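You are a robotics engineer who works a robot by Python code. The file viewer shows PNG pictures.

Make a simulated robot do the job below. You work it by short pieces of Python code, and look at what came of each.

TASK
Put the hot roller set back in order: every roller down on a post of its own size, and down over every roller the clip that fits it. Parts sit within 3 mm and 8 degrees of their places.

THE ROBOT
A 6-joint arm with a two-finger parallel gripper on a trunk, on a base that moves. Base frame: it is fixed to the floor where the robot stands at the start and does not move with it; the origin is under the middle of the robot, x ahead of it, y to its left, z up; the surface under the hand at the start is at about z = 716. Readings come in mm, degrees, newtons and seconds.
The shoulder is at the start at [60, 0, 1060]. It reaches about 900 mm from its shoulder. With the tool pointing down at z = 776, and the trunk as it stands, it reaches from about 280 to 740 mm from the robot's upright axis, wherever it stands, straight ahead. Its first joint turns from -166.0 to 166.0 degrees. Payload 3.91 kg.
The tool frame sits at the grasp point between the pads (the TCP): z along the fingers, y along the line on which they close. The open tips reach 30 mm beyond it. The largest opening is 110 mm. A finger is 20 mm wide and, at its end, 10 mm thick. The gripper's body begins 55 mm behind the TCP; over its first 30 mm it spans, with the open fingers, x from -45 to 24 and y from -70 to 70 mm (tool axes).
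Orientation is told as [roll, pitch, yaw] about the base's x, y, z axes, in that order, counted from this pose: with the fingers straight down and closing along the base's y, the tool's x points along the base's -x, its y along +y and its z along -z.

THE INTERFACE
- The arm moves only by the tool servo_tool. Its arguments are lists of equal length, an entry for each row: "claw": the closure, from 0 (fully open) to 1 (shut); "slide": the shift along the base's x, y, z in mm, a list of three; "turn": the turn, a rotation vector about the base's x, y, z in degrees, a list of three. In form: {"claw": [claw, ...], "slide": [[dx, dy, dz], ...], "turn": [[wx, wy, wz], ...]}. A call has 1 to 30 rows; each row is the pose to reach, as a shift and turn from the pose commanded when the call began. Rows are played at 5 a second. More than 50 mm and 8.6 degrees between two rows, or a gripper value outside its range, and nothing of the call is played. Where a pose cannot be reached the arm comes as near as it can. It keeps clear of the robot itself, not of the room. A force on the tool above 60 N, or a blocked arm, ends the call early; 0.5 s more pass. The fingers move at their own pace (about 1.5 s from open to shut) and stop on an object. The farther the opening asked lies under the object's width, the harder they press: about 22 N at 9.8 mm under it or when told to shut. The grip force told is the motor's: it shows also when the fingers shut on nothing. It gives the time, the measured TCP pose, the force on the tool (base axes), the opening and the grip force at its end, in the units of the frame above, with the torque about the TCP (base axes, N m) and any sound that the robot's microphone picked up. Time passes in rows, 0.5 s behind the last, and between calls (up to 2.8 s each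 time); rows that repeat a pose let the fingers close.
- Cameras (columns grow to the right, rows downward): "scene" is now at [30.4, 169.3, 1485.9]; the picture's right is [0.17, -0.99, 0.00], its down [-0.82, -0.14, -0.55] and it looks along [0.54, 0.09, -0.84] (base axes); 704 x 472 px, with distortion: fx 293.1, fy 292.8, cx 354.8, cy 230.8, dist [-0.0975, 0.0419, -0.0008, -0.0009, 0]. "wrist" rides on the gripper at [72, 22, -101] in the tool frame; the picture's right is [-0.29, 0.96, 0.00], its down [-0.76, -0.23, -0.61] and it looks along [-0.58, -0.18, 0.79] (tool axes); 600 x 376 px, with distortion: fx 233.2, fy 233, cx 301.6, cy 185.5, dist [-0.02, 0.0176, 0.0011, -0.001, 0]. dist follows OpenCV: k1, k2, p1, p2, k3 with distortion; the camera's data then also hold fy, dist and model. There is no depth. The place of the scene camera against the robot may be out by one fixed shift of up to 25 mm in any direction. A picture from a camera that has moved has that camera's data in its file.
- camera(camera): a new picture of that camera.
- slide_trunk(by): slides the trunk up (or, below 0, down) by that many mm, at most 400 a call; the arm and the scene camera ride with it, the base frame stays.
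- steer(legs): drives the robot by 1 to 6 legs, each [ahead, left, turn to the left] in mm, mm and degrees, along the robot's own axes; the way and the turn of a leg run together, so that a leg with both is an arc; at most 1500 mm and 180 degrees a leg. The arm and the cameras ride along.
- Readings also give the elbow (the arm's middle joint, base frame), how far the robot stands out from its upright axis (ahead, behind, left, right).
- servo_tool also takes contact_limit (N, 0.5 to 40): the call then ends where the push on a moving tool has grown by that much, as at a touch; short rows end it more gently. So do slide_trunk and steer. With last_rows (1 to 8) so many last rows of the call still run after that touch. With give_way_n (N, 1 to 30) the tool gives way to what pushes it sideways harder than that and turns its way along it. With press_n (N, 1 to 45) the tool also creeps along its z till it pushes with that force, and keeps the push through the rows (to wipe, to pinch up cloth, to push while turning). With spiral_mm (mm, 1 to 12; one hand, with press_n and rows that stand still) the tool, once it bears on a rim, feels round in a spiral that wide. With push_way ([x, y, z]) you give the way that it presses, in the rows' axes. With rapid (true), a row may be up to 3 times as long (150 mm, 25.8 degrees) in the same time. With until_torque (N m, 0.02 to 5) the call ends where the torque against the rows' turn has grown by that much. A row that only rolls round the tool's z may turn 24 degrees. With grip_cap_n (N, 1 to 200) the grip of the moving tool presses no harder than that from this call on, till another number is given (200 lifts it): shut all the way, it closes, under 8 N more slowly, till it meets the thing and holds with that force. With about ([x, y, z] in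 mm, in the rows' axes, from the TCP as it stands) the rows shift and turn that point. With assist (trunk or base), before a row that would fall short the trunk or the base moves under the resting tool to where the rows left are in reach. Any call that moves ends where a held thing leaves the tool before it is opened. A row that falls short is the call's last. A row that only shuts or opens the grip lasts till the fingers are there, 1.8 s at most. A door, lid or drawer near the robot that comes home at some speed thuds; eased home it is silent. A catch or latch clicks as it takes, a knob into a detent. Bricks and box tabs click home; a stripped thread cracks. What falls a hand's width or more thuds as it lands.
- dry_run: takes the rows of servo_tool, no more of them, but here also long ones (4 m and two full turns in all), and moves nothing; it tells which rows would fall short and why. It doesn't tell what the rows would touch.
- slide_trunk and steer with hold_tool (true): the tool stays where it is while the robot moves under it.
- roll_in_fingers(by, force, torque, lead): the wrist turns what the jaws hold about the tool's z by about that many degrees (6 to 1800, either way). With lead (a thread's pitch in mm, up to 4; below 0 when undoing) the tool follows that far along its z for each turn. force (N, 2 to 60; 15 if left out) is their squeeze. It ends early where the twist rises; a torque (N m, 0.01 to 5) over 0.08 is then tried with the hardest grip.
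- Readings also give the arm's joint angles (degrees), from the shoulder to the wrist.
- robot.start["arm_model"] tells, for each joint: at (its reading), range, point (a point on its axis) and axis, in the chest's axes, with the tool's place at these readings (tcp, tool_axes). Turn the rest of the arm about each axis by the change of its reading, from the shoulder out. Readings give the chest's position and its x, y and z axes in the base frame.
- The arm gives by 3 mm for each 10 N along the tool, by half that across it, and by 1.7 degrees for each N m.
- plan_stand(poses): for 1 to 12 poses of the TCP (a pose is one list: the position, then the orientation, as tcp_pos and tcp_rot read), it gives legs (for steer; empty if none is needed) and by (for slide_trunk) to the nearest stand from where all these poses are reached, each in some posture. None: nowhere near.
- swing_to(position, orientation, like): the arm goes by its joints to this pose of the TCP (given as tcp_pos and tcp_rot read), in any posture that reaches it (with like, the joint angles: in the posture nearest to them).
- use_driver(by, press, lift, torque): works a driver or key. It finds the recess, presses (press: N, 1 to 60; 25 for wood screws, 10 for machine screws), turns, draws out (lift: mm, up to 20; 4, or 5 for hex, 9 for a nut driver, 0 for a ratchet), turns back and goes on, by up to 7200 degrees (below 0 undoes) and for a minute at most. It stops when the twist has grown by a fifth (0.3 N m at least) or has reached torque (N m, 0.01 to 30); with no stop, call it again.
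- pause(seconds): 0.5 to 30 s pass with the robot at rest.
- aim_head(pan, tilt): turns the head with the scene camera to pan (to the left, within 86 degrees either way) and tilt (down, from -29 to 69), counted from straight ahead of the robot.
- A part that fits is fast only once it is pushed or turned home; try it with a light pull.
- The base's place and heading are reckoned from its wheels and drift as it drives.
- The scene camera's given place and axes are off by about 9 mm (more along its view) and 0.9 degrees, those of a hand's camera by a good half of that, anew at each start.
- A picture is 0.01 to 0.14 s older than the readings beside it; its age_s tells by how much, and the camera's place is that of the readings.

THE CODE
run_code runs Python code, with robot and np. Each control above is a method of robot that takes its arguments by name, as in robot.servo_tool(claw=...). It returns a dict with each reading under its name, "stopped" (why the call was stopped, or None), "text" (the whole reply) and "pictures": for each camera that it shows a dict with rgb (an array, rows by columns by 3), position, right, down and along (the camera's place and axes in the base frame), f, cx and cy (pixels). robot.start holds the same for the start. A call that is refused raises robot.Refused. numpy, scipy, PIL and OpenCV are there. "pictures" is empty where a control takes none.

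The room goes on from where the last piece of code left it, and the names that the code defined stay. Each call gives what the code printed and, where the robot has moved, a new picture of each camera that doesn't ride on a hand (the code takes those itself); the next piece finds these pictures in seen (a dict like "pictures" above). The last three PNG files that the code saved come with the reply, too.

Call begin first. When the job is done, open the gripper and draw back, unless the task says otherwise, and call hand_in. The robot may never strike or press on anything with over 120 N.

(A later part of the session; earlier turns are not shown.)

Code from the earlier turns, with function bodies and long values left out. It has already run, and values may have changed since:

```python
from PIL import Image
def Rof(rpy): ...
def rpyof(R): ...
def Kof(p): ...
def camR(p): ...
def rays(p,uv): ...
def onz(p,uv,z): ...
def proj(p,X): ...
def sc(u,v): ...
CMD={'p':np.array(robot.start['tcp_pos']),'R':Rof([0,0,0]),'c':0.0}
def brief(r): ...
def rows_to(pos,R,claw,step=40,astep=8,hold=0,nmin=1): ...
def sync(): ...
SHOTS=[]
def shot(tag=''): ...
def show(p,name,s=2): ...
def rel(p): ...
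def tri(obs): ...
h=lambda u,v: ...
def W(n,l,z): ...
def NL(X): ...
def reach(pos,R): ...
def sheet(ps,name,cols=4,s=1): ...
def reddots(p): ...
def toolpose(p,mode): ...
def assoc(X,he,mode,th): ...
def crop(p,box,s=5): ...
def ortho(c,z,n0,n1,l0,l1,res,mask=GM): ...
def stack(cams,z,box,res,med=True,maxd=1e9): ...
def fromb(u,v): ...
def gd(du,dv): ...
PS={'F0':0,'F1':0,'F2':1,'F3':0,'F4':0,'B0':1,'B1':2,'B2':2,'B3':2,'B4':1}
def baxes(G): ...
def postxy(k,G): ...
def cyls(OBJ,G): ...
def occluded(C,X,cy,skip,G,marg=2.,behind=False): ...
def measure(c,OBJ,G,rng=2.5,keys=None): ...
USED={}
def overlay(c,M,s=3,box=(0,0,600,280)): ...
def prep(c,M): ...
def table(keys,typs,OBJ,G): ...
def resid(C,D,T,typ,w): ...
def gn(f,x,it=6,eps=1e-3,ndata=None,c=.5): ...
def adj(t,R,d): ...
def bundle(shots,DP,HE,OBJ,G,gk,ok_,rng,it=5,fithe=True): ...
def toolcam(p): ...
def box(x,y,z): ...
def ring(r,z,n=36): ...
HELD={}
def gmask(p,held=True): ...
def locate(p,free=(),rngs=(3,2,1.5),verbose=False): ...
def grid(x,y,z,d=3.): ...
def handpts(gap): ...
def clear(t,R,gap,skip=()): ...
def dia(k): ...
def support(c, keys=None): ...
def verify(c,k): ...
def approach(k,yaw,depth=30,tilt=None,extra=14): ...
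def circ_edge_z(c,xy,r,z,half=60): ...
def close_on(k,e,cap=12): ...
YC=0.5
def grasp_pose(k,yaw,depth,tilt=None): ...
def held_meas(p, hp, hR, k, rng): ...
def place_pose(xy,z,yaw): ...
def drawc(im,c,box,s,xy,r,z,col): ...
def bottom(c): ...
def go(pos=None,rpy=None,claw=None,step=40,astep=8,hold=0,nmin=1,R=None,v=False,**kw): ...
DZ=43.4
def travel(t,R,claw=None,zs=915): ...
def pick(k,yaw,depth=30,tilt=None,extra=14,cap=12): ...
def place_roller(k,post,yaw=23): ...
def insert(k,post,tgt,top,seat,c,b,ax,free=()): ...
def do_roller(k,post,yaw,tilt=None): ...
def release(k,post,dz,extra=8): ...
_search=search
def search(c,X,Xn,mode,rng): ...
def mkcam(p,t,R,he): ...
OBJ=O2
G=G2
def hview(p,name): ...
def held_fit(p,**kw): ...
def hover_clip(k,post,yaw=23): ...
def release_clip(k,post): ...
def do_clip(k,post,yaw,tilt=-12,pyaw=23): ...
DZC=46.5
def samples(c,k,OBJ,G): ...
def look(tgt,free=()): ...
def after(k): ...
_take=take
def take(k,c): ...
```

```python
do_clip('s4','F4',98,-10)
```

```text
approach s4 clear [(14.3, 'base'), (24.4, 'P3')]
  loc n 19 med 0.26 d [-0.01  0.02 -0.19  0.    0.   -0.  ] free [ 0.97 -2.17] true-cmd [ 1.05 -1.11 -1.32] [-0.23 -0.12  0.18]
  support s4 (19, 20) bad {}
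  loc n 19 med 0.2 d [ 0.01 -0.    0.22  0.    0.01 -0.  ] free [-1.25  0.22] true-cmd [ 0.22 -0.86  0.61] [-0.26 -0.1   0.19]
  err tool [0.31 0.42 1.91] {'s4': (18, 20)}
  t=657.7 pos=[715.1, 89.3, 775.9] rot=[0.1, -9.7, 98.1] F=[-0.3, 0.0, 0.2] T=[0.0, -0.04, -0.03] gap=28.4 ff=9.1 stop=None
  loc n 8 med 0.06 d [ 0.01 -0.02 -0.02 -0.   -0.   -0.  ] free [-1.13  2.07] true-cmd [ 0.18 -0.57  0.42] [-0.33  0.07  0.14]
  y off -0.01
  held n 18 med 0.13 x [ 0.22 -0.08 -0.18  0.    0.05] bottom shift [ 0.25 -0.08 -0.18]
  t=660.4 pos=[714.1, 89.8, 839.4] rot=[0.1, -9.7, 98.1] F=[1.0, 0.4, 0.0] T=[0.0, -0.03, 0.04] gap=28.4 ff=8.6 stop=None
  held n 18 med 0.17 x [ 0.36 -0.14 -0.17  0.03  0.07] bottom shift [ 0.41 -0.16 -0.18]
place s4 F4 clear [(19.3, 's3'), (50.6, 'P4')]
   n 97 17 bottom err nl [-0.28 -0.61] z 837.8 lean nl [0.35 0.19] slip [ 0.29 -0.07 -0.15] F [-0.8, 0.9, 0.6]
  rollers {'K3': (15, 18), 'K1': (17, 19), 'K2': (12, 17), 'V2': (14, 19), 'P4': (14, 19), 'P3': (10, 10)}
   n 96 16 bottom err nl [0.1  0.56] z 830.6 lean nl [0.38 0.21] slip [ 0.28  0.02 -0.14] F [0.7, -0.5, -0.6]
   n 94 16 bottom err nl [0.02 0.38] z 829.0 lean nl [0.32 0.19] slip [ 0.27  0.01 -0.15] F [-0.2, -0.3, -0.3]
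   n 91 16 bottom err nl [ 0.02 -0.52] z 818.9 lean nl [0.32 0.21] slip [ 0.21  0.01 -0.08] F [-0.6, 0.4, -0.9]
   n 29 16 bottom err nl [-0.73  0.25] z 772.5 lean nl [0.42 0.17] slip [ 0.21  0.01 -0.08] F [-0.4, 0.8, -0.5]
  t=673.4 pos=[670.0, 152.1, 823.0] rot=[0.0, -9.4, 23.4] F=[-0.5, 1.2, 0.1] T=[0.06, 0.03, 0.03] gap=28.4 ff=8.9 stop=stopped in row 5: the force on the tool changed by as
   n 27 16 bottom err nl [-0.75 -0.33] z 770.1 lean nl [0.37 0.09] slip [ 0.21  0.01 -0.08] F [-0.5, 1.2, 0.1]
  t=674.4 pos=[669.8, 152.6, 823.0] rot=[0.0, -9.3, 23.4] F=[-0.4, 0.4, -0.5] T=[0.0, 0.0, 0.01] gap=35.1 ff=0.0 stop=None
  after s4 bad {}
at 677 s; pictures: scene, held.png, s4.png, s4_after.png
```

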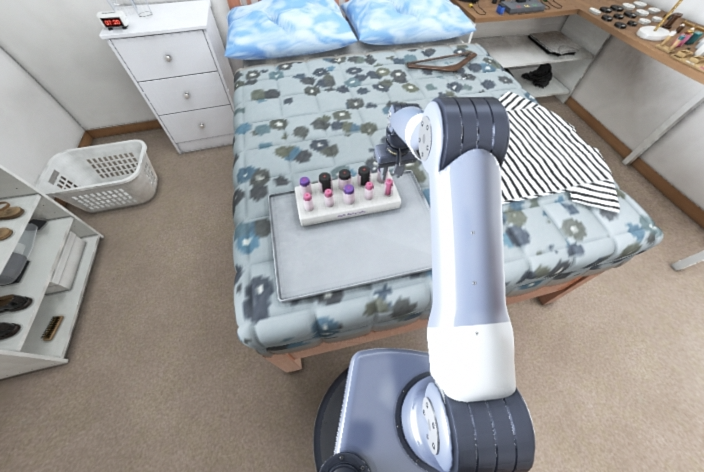

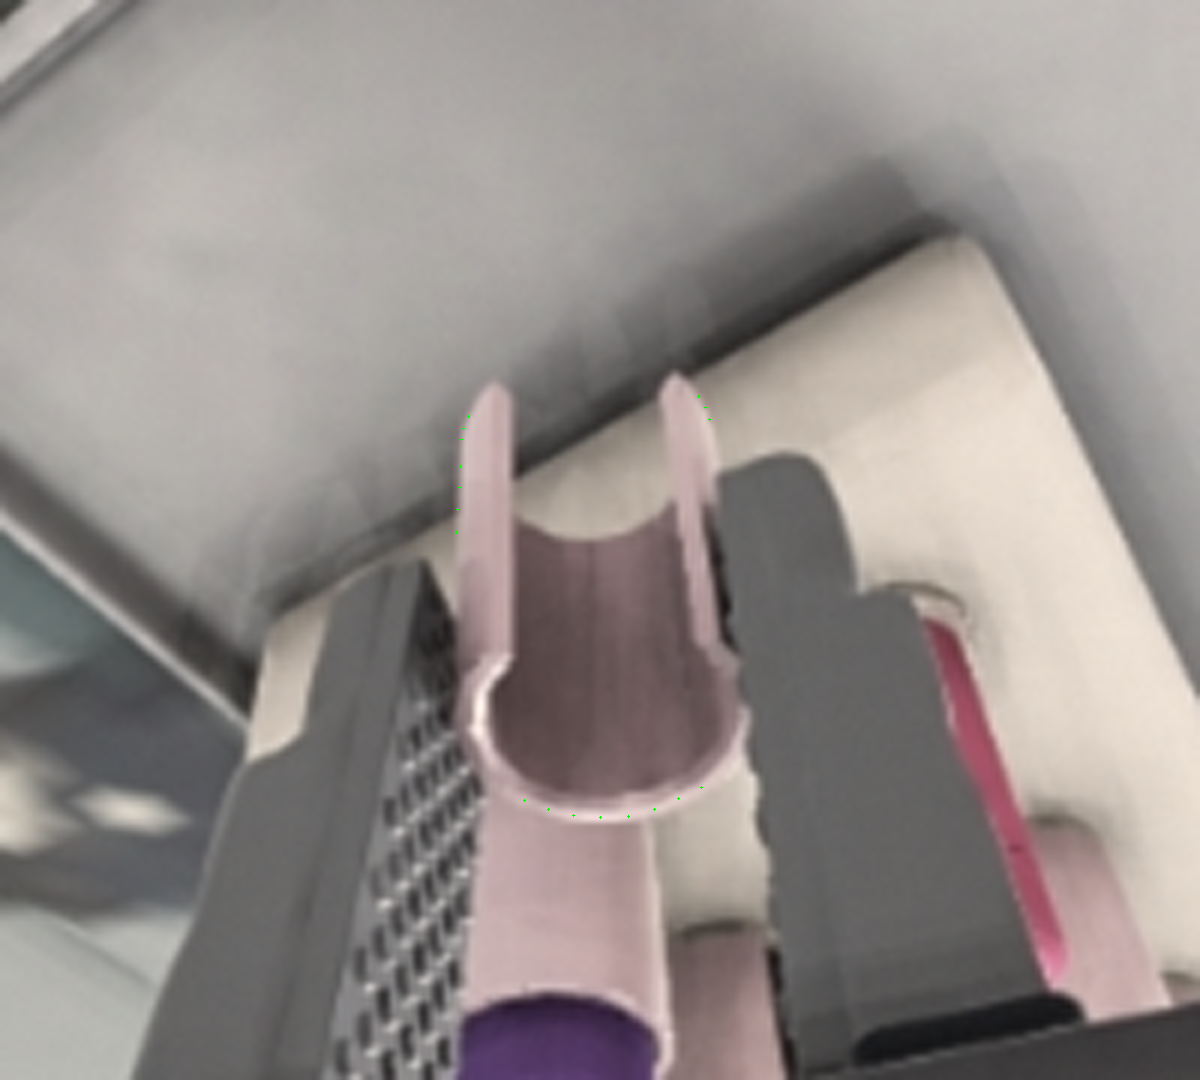

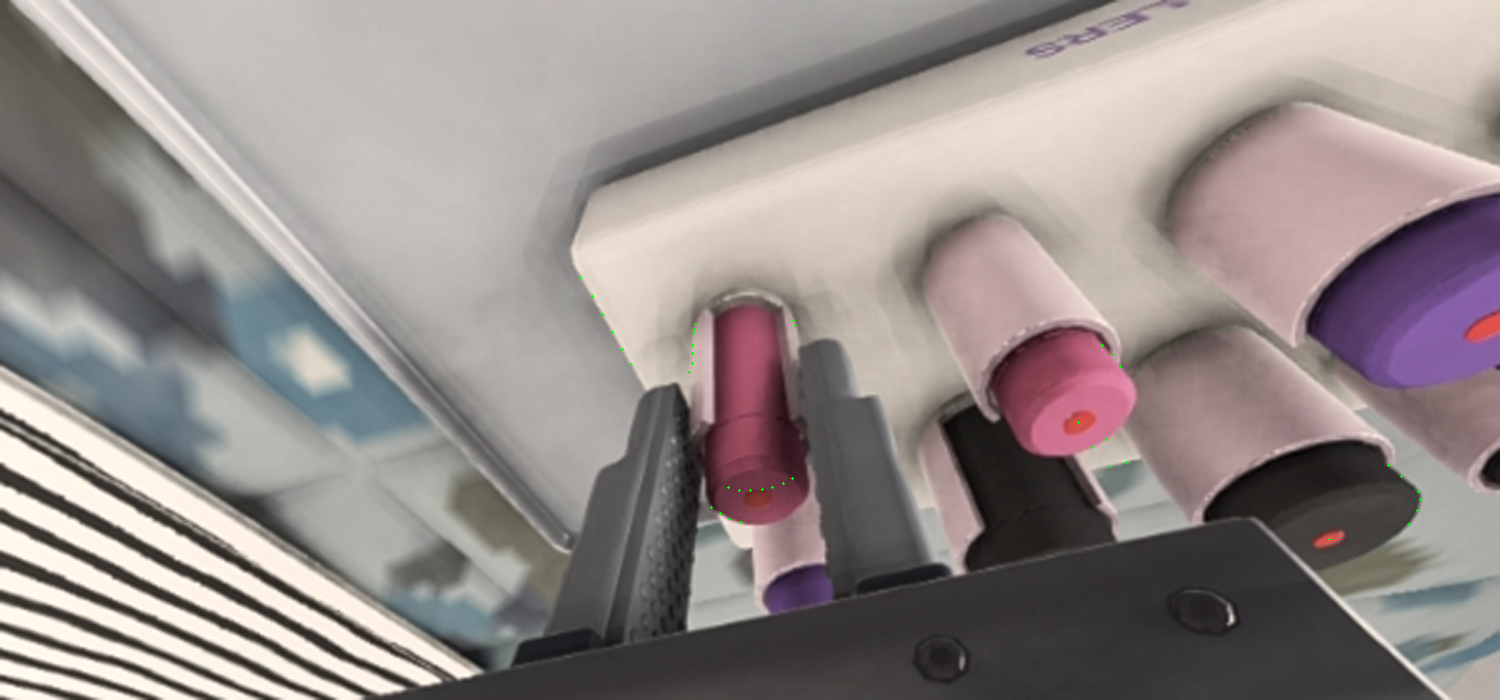

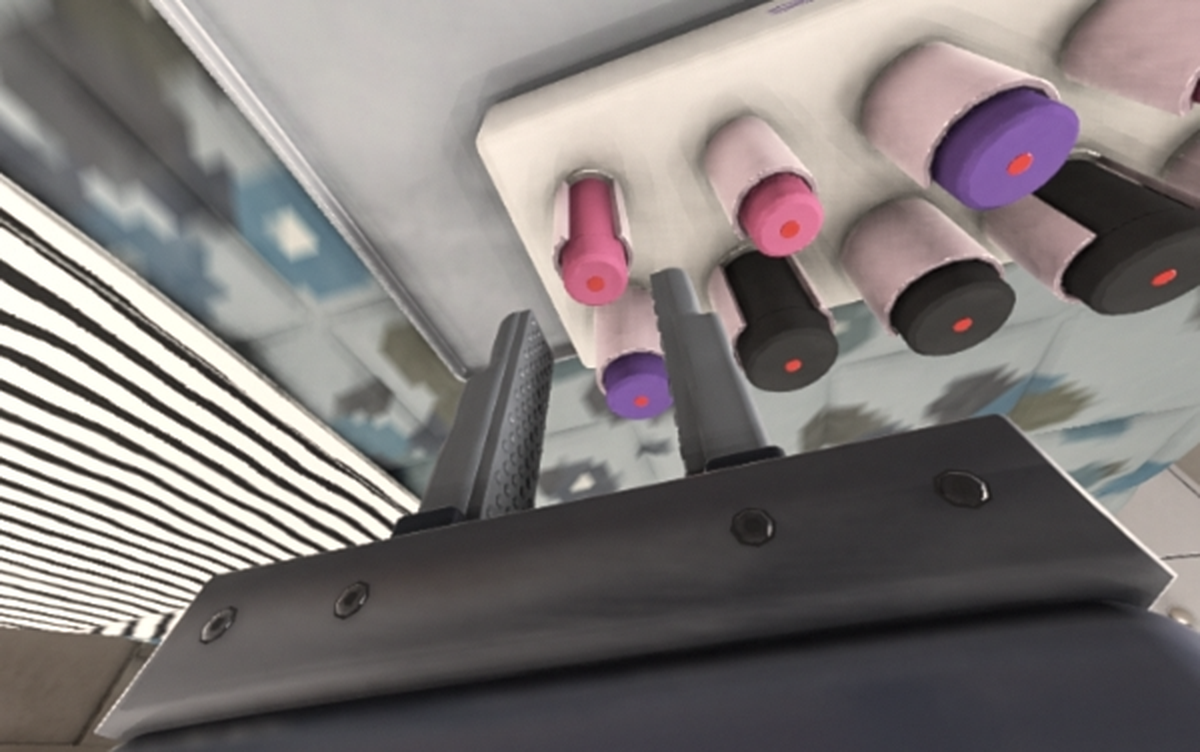

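```python
go(np.r_[CMD['p'][:2],930]);n1=len(SHOTS)
for pos,rpy in [(W(690,-110,930),[0,-2,23]),(W(690,10,930),[0,-2,23]),(W(690,130,930),[0,-2,23]),(W(650,100,930),[0,5,-65]),(W(660,-20,930),[0,0,-65]),(W(640,0,930),[0,0,23]),(W(660,-60,930),[0,0,110]),(W(660,60,930),[0,0,110]),(W(600,0,930),[0,-5,23])]:
    ok,t=reach(pos,Rof(rpy))
    if not ok: print('skip',NL(pos));continue
    r=go(pos,rpy,claw=0,hold=1);assert not r['stopped'];p=shot('final');locate(p)
low=[]
for l in(-80,5,95):
    pos=W(585,l,805);R=Rof([0,-22,23]);cl=clear(pos,R,110);ok,t=reach(pos,R);print(cl,ok)
    assert ok and cl[0][0]>20 and cl[1][0]>20
    if not low: go(W(585,l,900),R=R)
    r=go(pos,R=R,hold=1,step=20);assert not r['stopped'];print(r['joint angles']);p=shot('low');locate(p);low.append(p)
go(W(560,95,930))
S3=SHOTS[n1:]
for post in sorted(USED):
    k=USED[post];o=OBJ[k];X=np.r_[o['xy'],G['zd']+DZ];obs=[]
    for p in S3:
        c=p['c'];uv=proj(c,X)[0];d=np.linalg.norm(c['dots'][:,:2]-uv,axis=1) if len(c['dots']) else [9]
        if min(d)<2.5: obs.append((c,c['dots'][np.argmin(d),:2]))
    Y,e=tri(obs);zs=[]
    cl=OBJ[o['clipped']]
    for p in S3:
        c=p['c'];d=c['position'][:2]-o['xy'];a=np.degrees(np.arctan2(d[1],d[0]));L=np.linalg.norm(d)
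        rr=G['rc%d'%o['s']]-1.1;a_=np.radians(a+np.linspace(-50,50,15));a_=a_[abs((np.degrees(a_)-cl['g']+180)%360-180)>55]
        if L<90 or len(a_)<3: continue
        N=np.c_[np.cos(a_),np.sin(a_),0*a_];P=np.r_[o['xy'],G['zc']+DZC]+rr*N;uv=proj(c,P)
        ok=(uv[:,0]>6)&(uv[:,0]<593)&(uv[:,1]>6)&(uv[:,1]<370);ui=np.clip(uv.round().astype(int),0,[599,375]);ok&=c['mask'][ui[:,1],ui[:,0]]==0
        ok&=~occluded(c['position'],P,cyls(OBJ,G),{k,post,o['clipped'],'base'},G,2.)
        if ok.sum()<3: continue
        up=proj(c,P+[0,0,1.])-uv;s_=np.linalg.norm(up,axis=1);f,o2,st=_search(c,uv[ok],(up/s_[:,None])[ok],'col',4)
        zs+=list((((f-uv[ok])*up[ok]).sum(1)/s_[ok]**2)[o2])
    print(post,k,o['clipped'],'sizes',PS[post],o['s'],cl['s'],'top vs post',NL(Y[:2]-postxy(post,G)),'top z',Y[2].round(1),len(obs),'clip rim z',round(G['zc']+DZC+np.median(zs),1) if zs else None,len(zs))
for p,n in zip(low,'abc'): Image.fromarray(crop(p,(0,60,600,290),3)).save(n+'.png')
```

```text
[(41.3, 'base'), (77.7, 'V2')] True
[-15.9, 56.2, 0.0, 88.3, 10.0, 14.1, -16.6]
[(41.0, 'base'), (76.2, 'V2')] True
[-26.6, 56.0, 0.0, 88.8, -6.4, 13.6, 9.3]
[(40.6, 'base'), (78.0, 'V2')] True
[-37.6, 56.9, 0.0, 86.0, -19.5, 17.0, 32.1]
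B0 V1 m2 sizes 1 1 1 top vs post [-0.09 -0.15] top z 827.4 4 clip rim z 812.7 59
B1 K2 l1 sizes 2 2 2 top vs post [-0.31 -0.07] top z 827.5 7 clip rim z 812.1 31
B2 K1 l2 sizes 2 2 2 top vs post [ 0.04 -0.04] top z 827.3 8 clip rim z 811.7 92
B3 K3 l3 sizes 2 2 2 top vs post [0.25 0.12] top z 827.2 6 clip rim z 813.1 41
B4 V3 m3 sizes 1 1 1 top vs post [-0.03  0.09] top z 827.4 3 clip rim z 812.6 84
F0 P1 s1 sizes 0 0 0 top vs post [ 0.16 -0.05] top z 827.2 5 clip rim z 812.6 49
F1 P2 s2 sizes 0 0 0 top vs post [ 0.3  -0.02] top z 827.1 8 clip rim z 811.2 97
F2 V2 m1 sizes 1 1 1 top vs post [0.43 0.52] top z 827.2 9 clip rim z 811.7 88
F3 P4 s3 sizes 0 0 0 top vs post [ 0.22 -0.23] top z 827.0 7 clip rim z 811.3 78
F4 P3 s4 sizes 0 0 0 top vs post [-0.29  0.1 ] top z 827.1 5 clip rim z 811.9 26
at 703 s; pictures: scene, a.png, b.png, c.png
```

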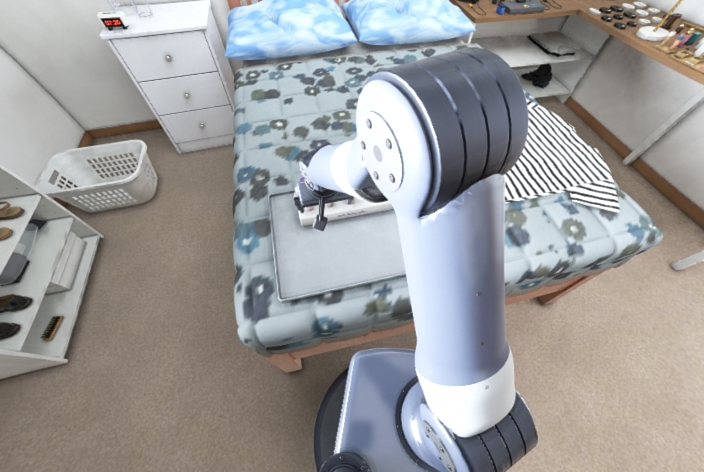

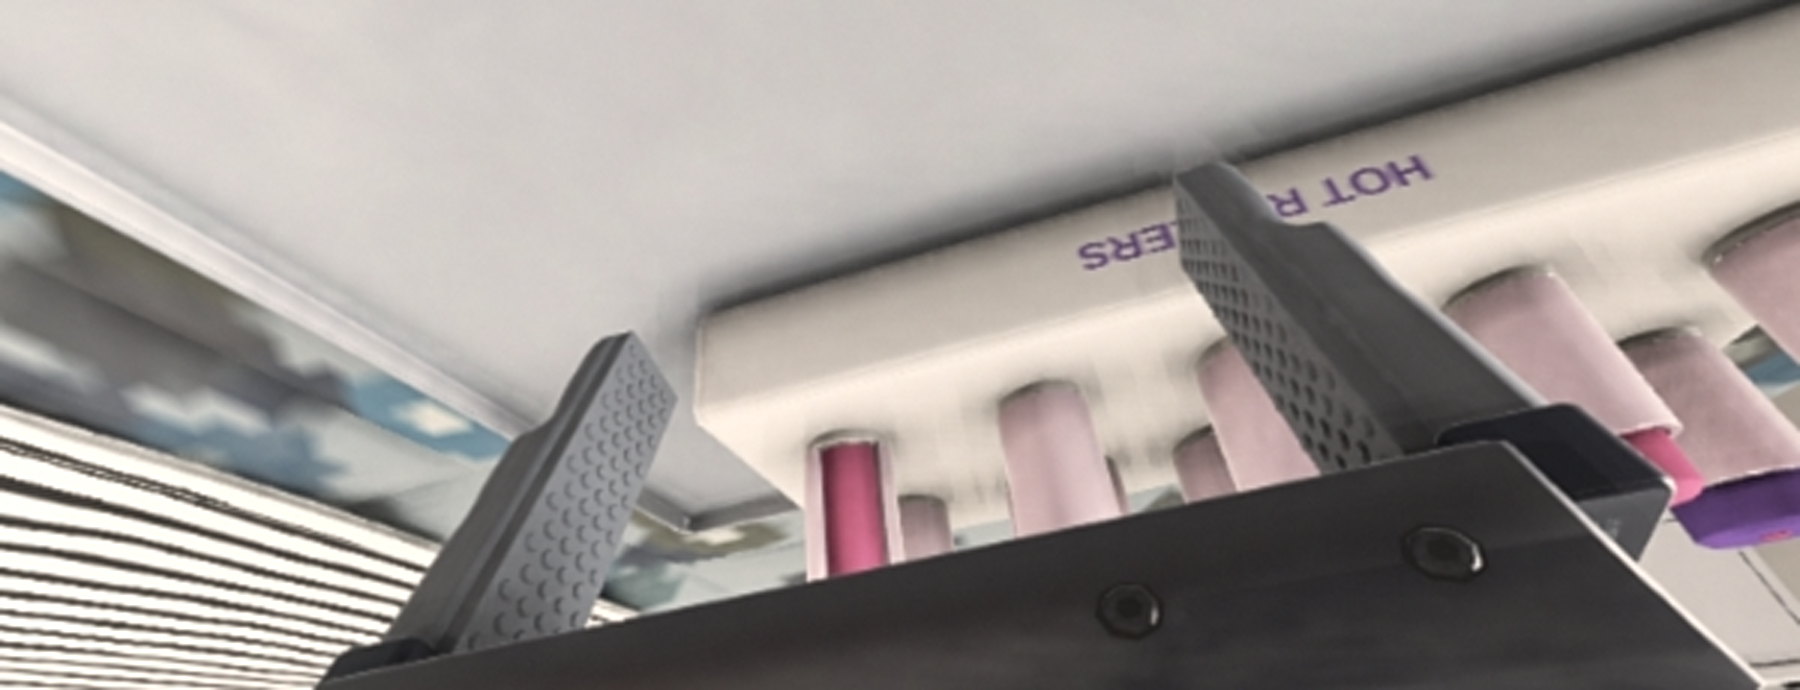

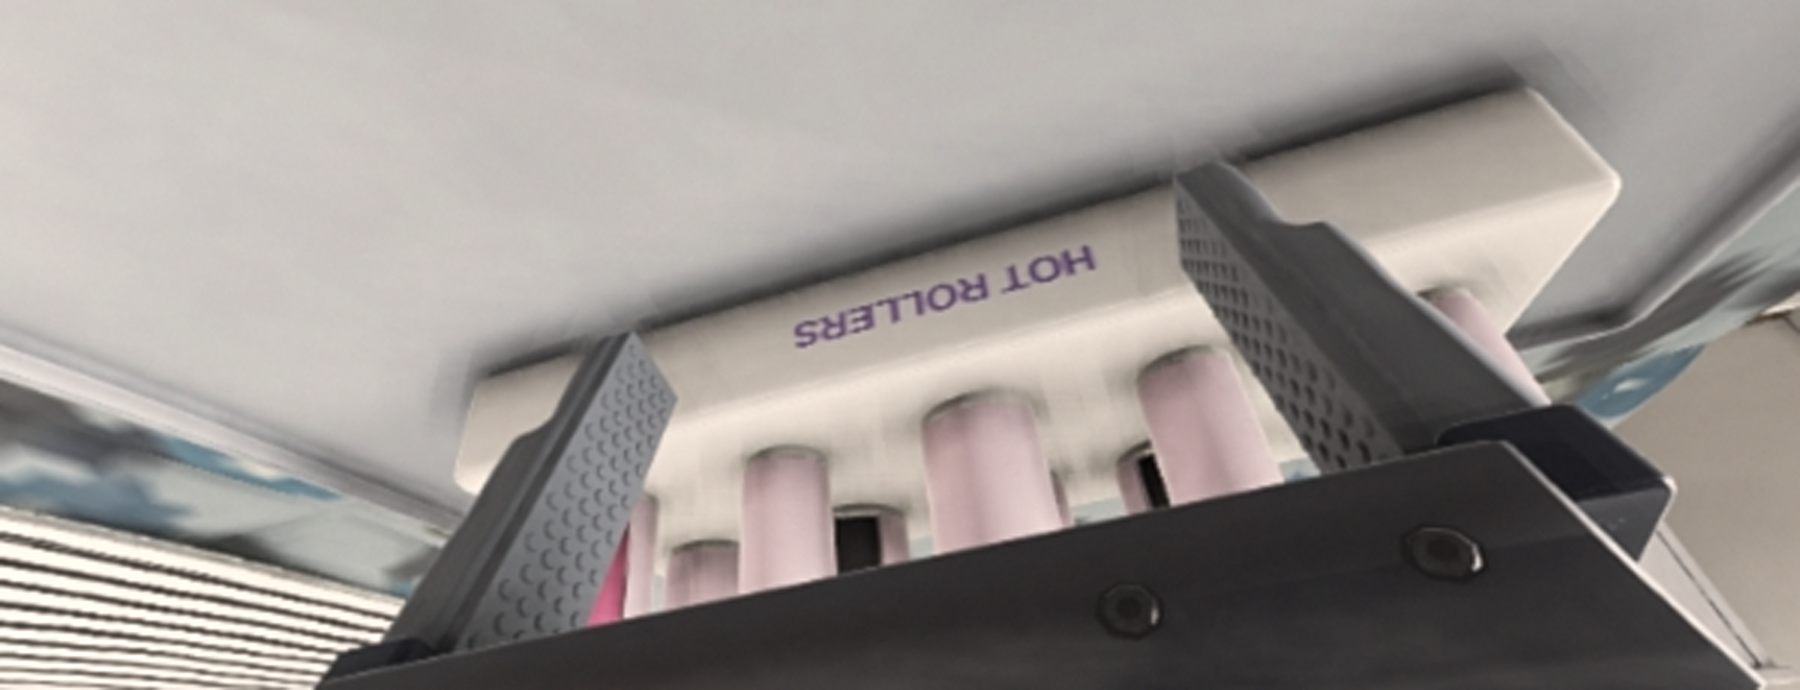

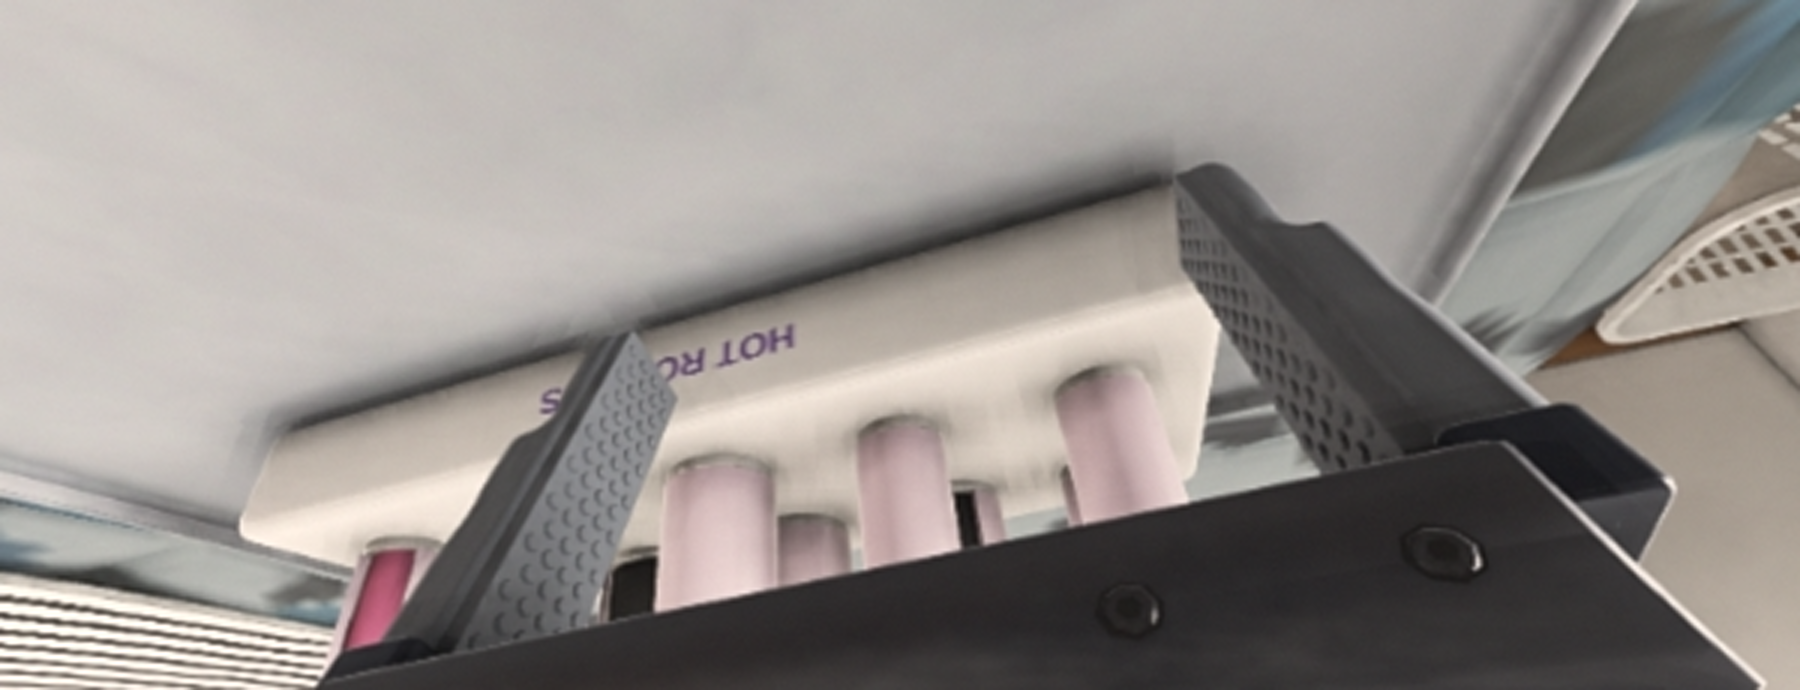

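```python
r=go(W(540,60,1020),[0,0,10]);r=go([466,-60,1048],[0,0,0],claw=0,hold=1,v=True)
r=robot.pause(seconds=2)
s=robot.camera(camera='scene')['pictures']['scene']
Image.fromarray(crop(s,(250,150,480,320),6)).save('a.png');show(S3[5],'b.png')
```

```text
t=706.8 pos=[464.8, -57.6, 1048.0] rot=[0.0, 0.3, 0.3] F=[-0.5, -0.4, 0.5] T=[-0.03, 0.01, -0.02] gap=110.2 ff=0.0 stop=None
at 709 s; pictures: scene, a.png, b.png
```

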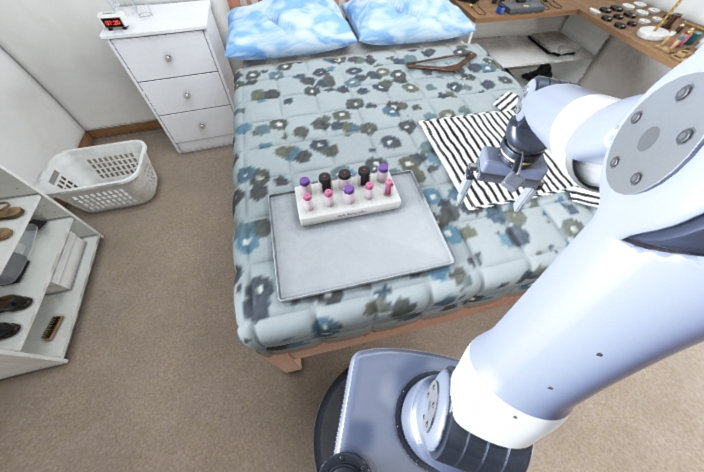

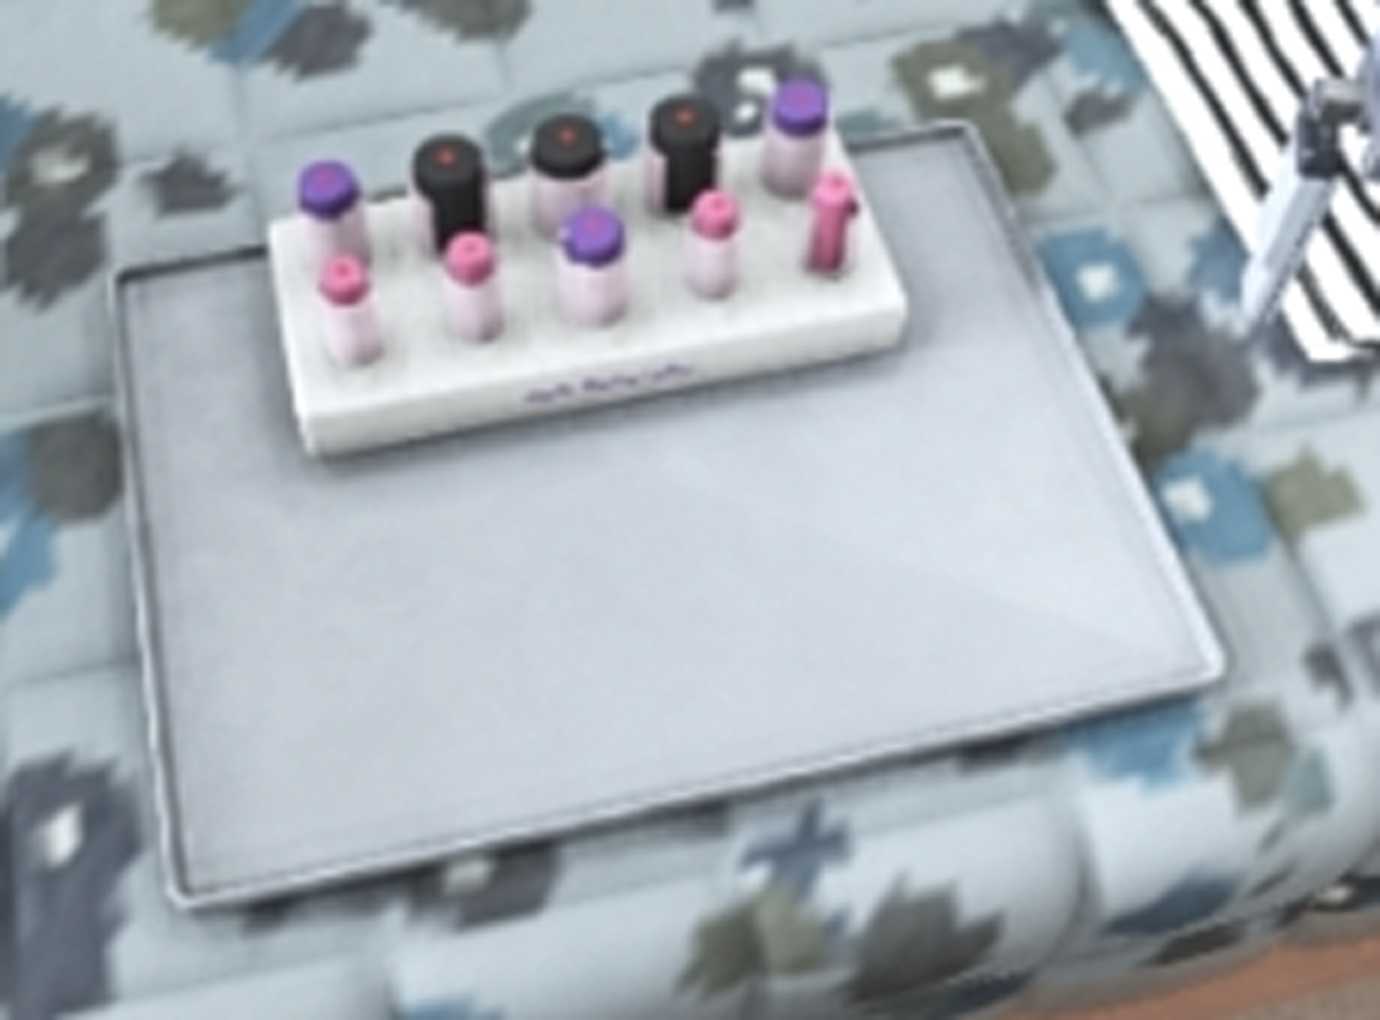

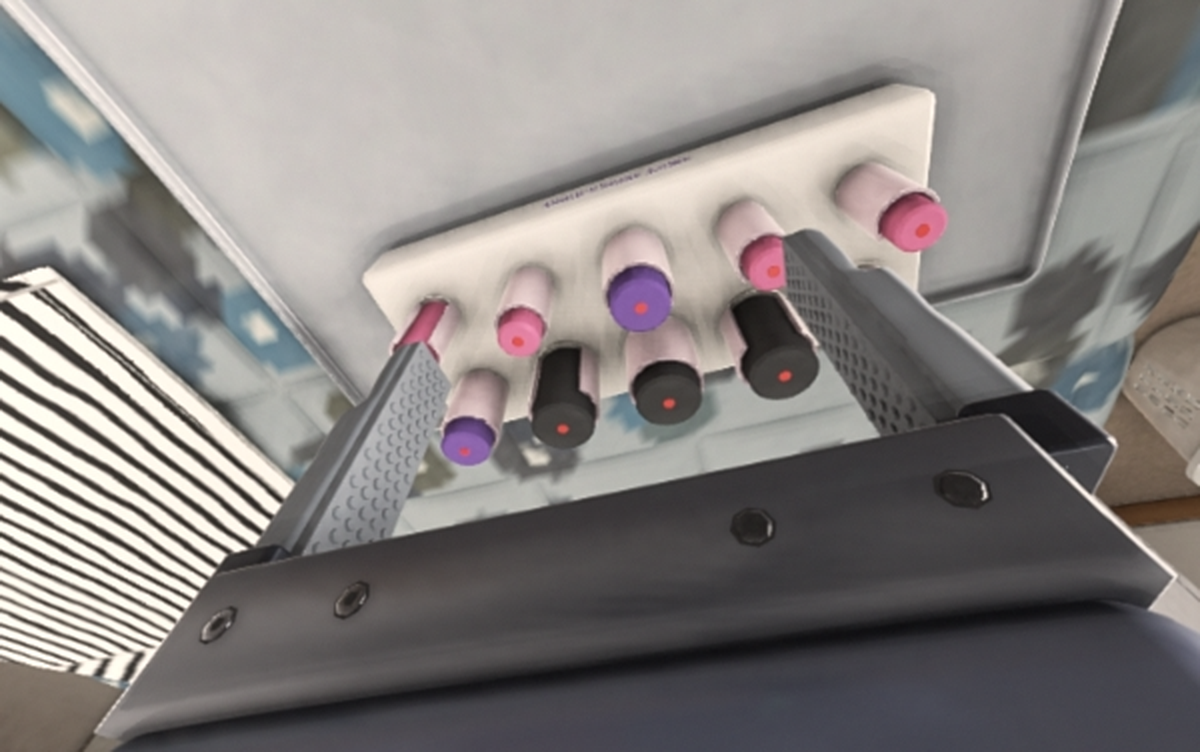

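Request:
hand_in()

```text
Handed in.
```

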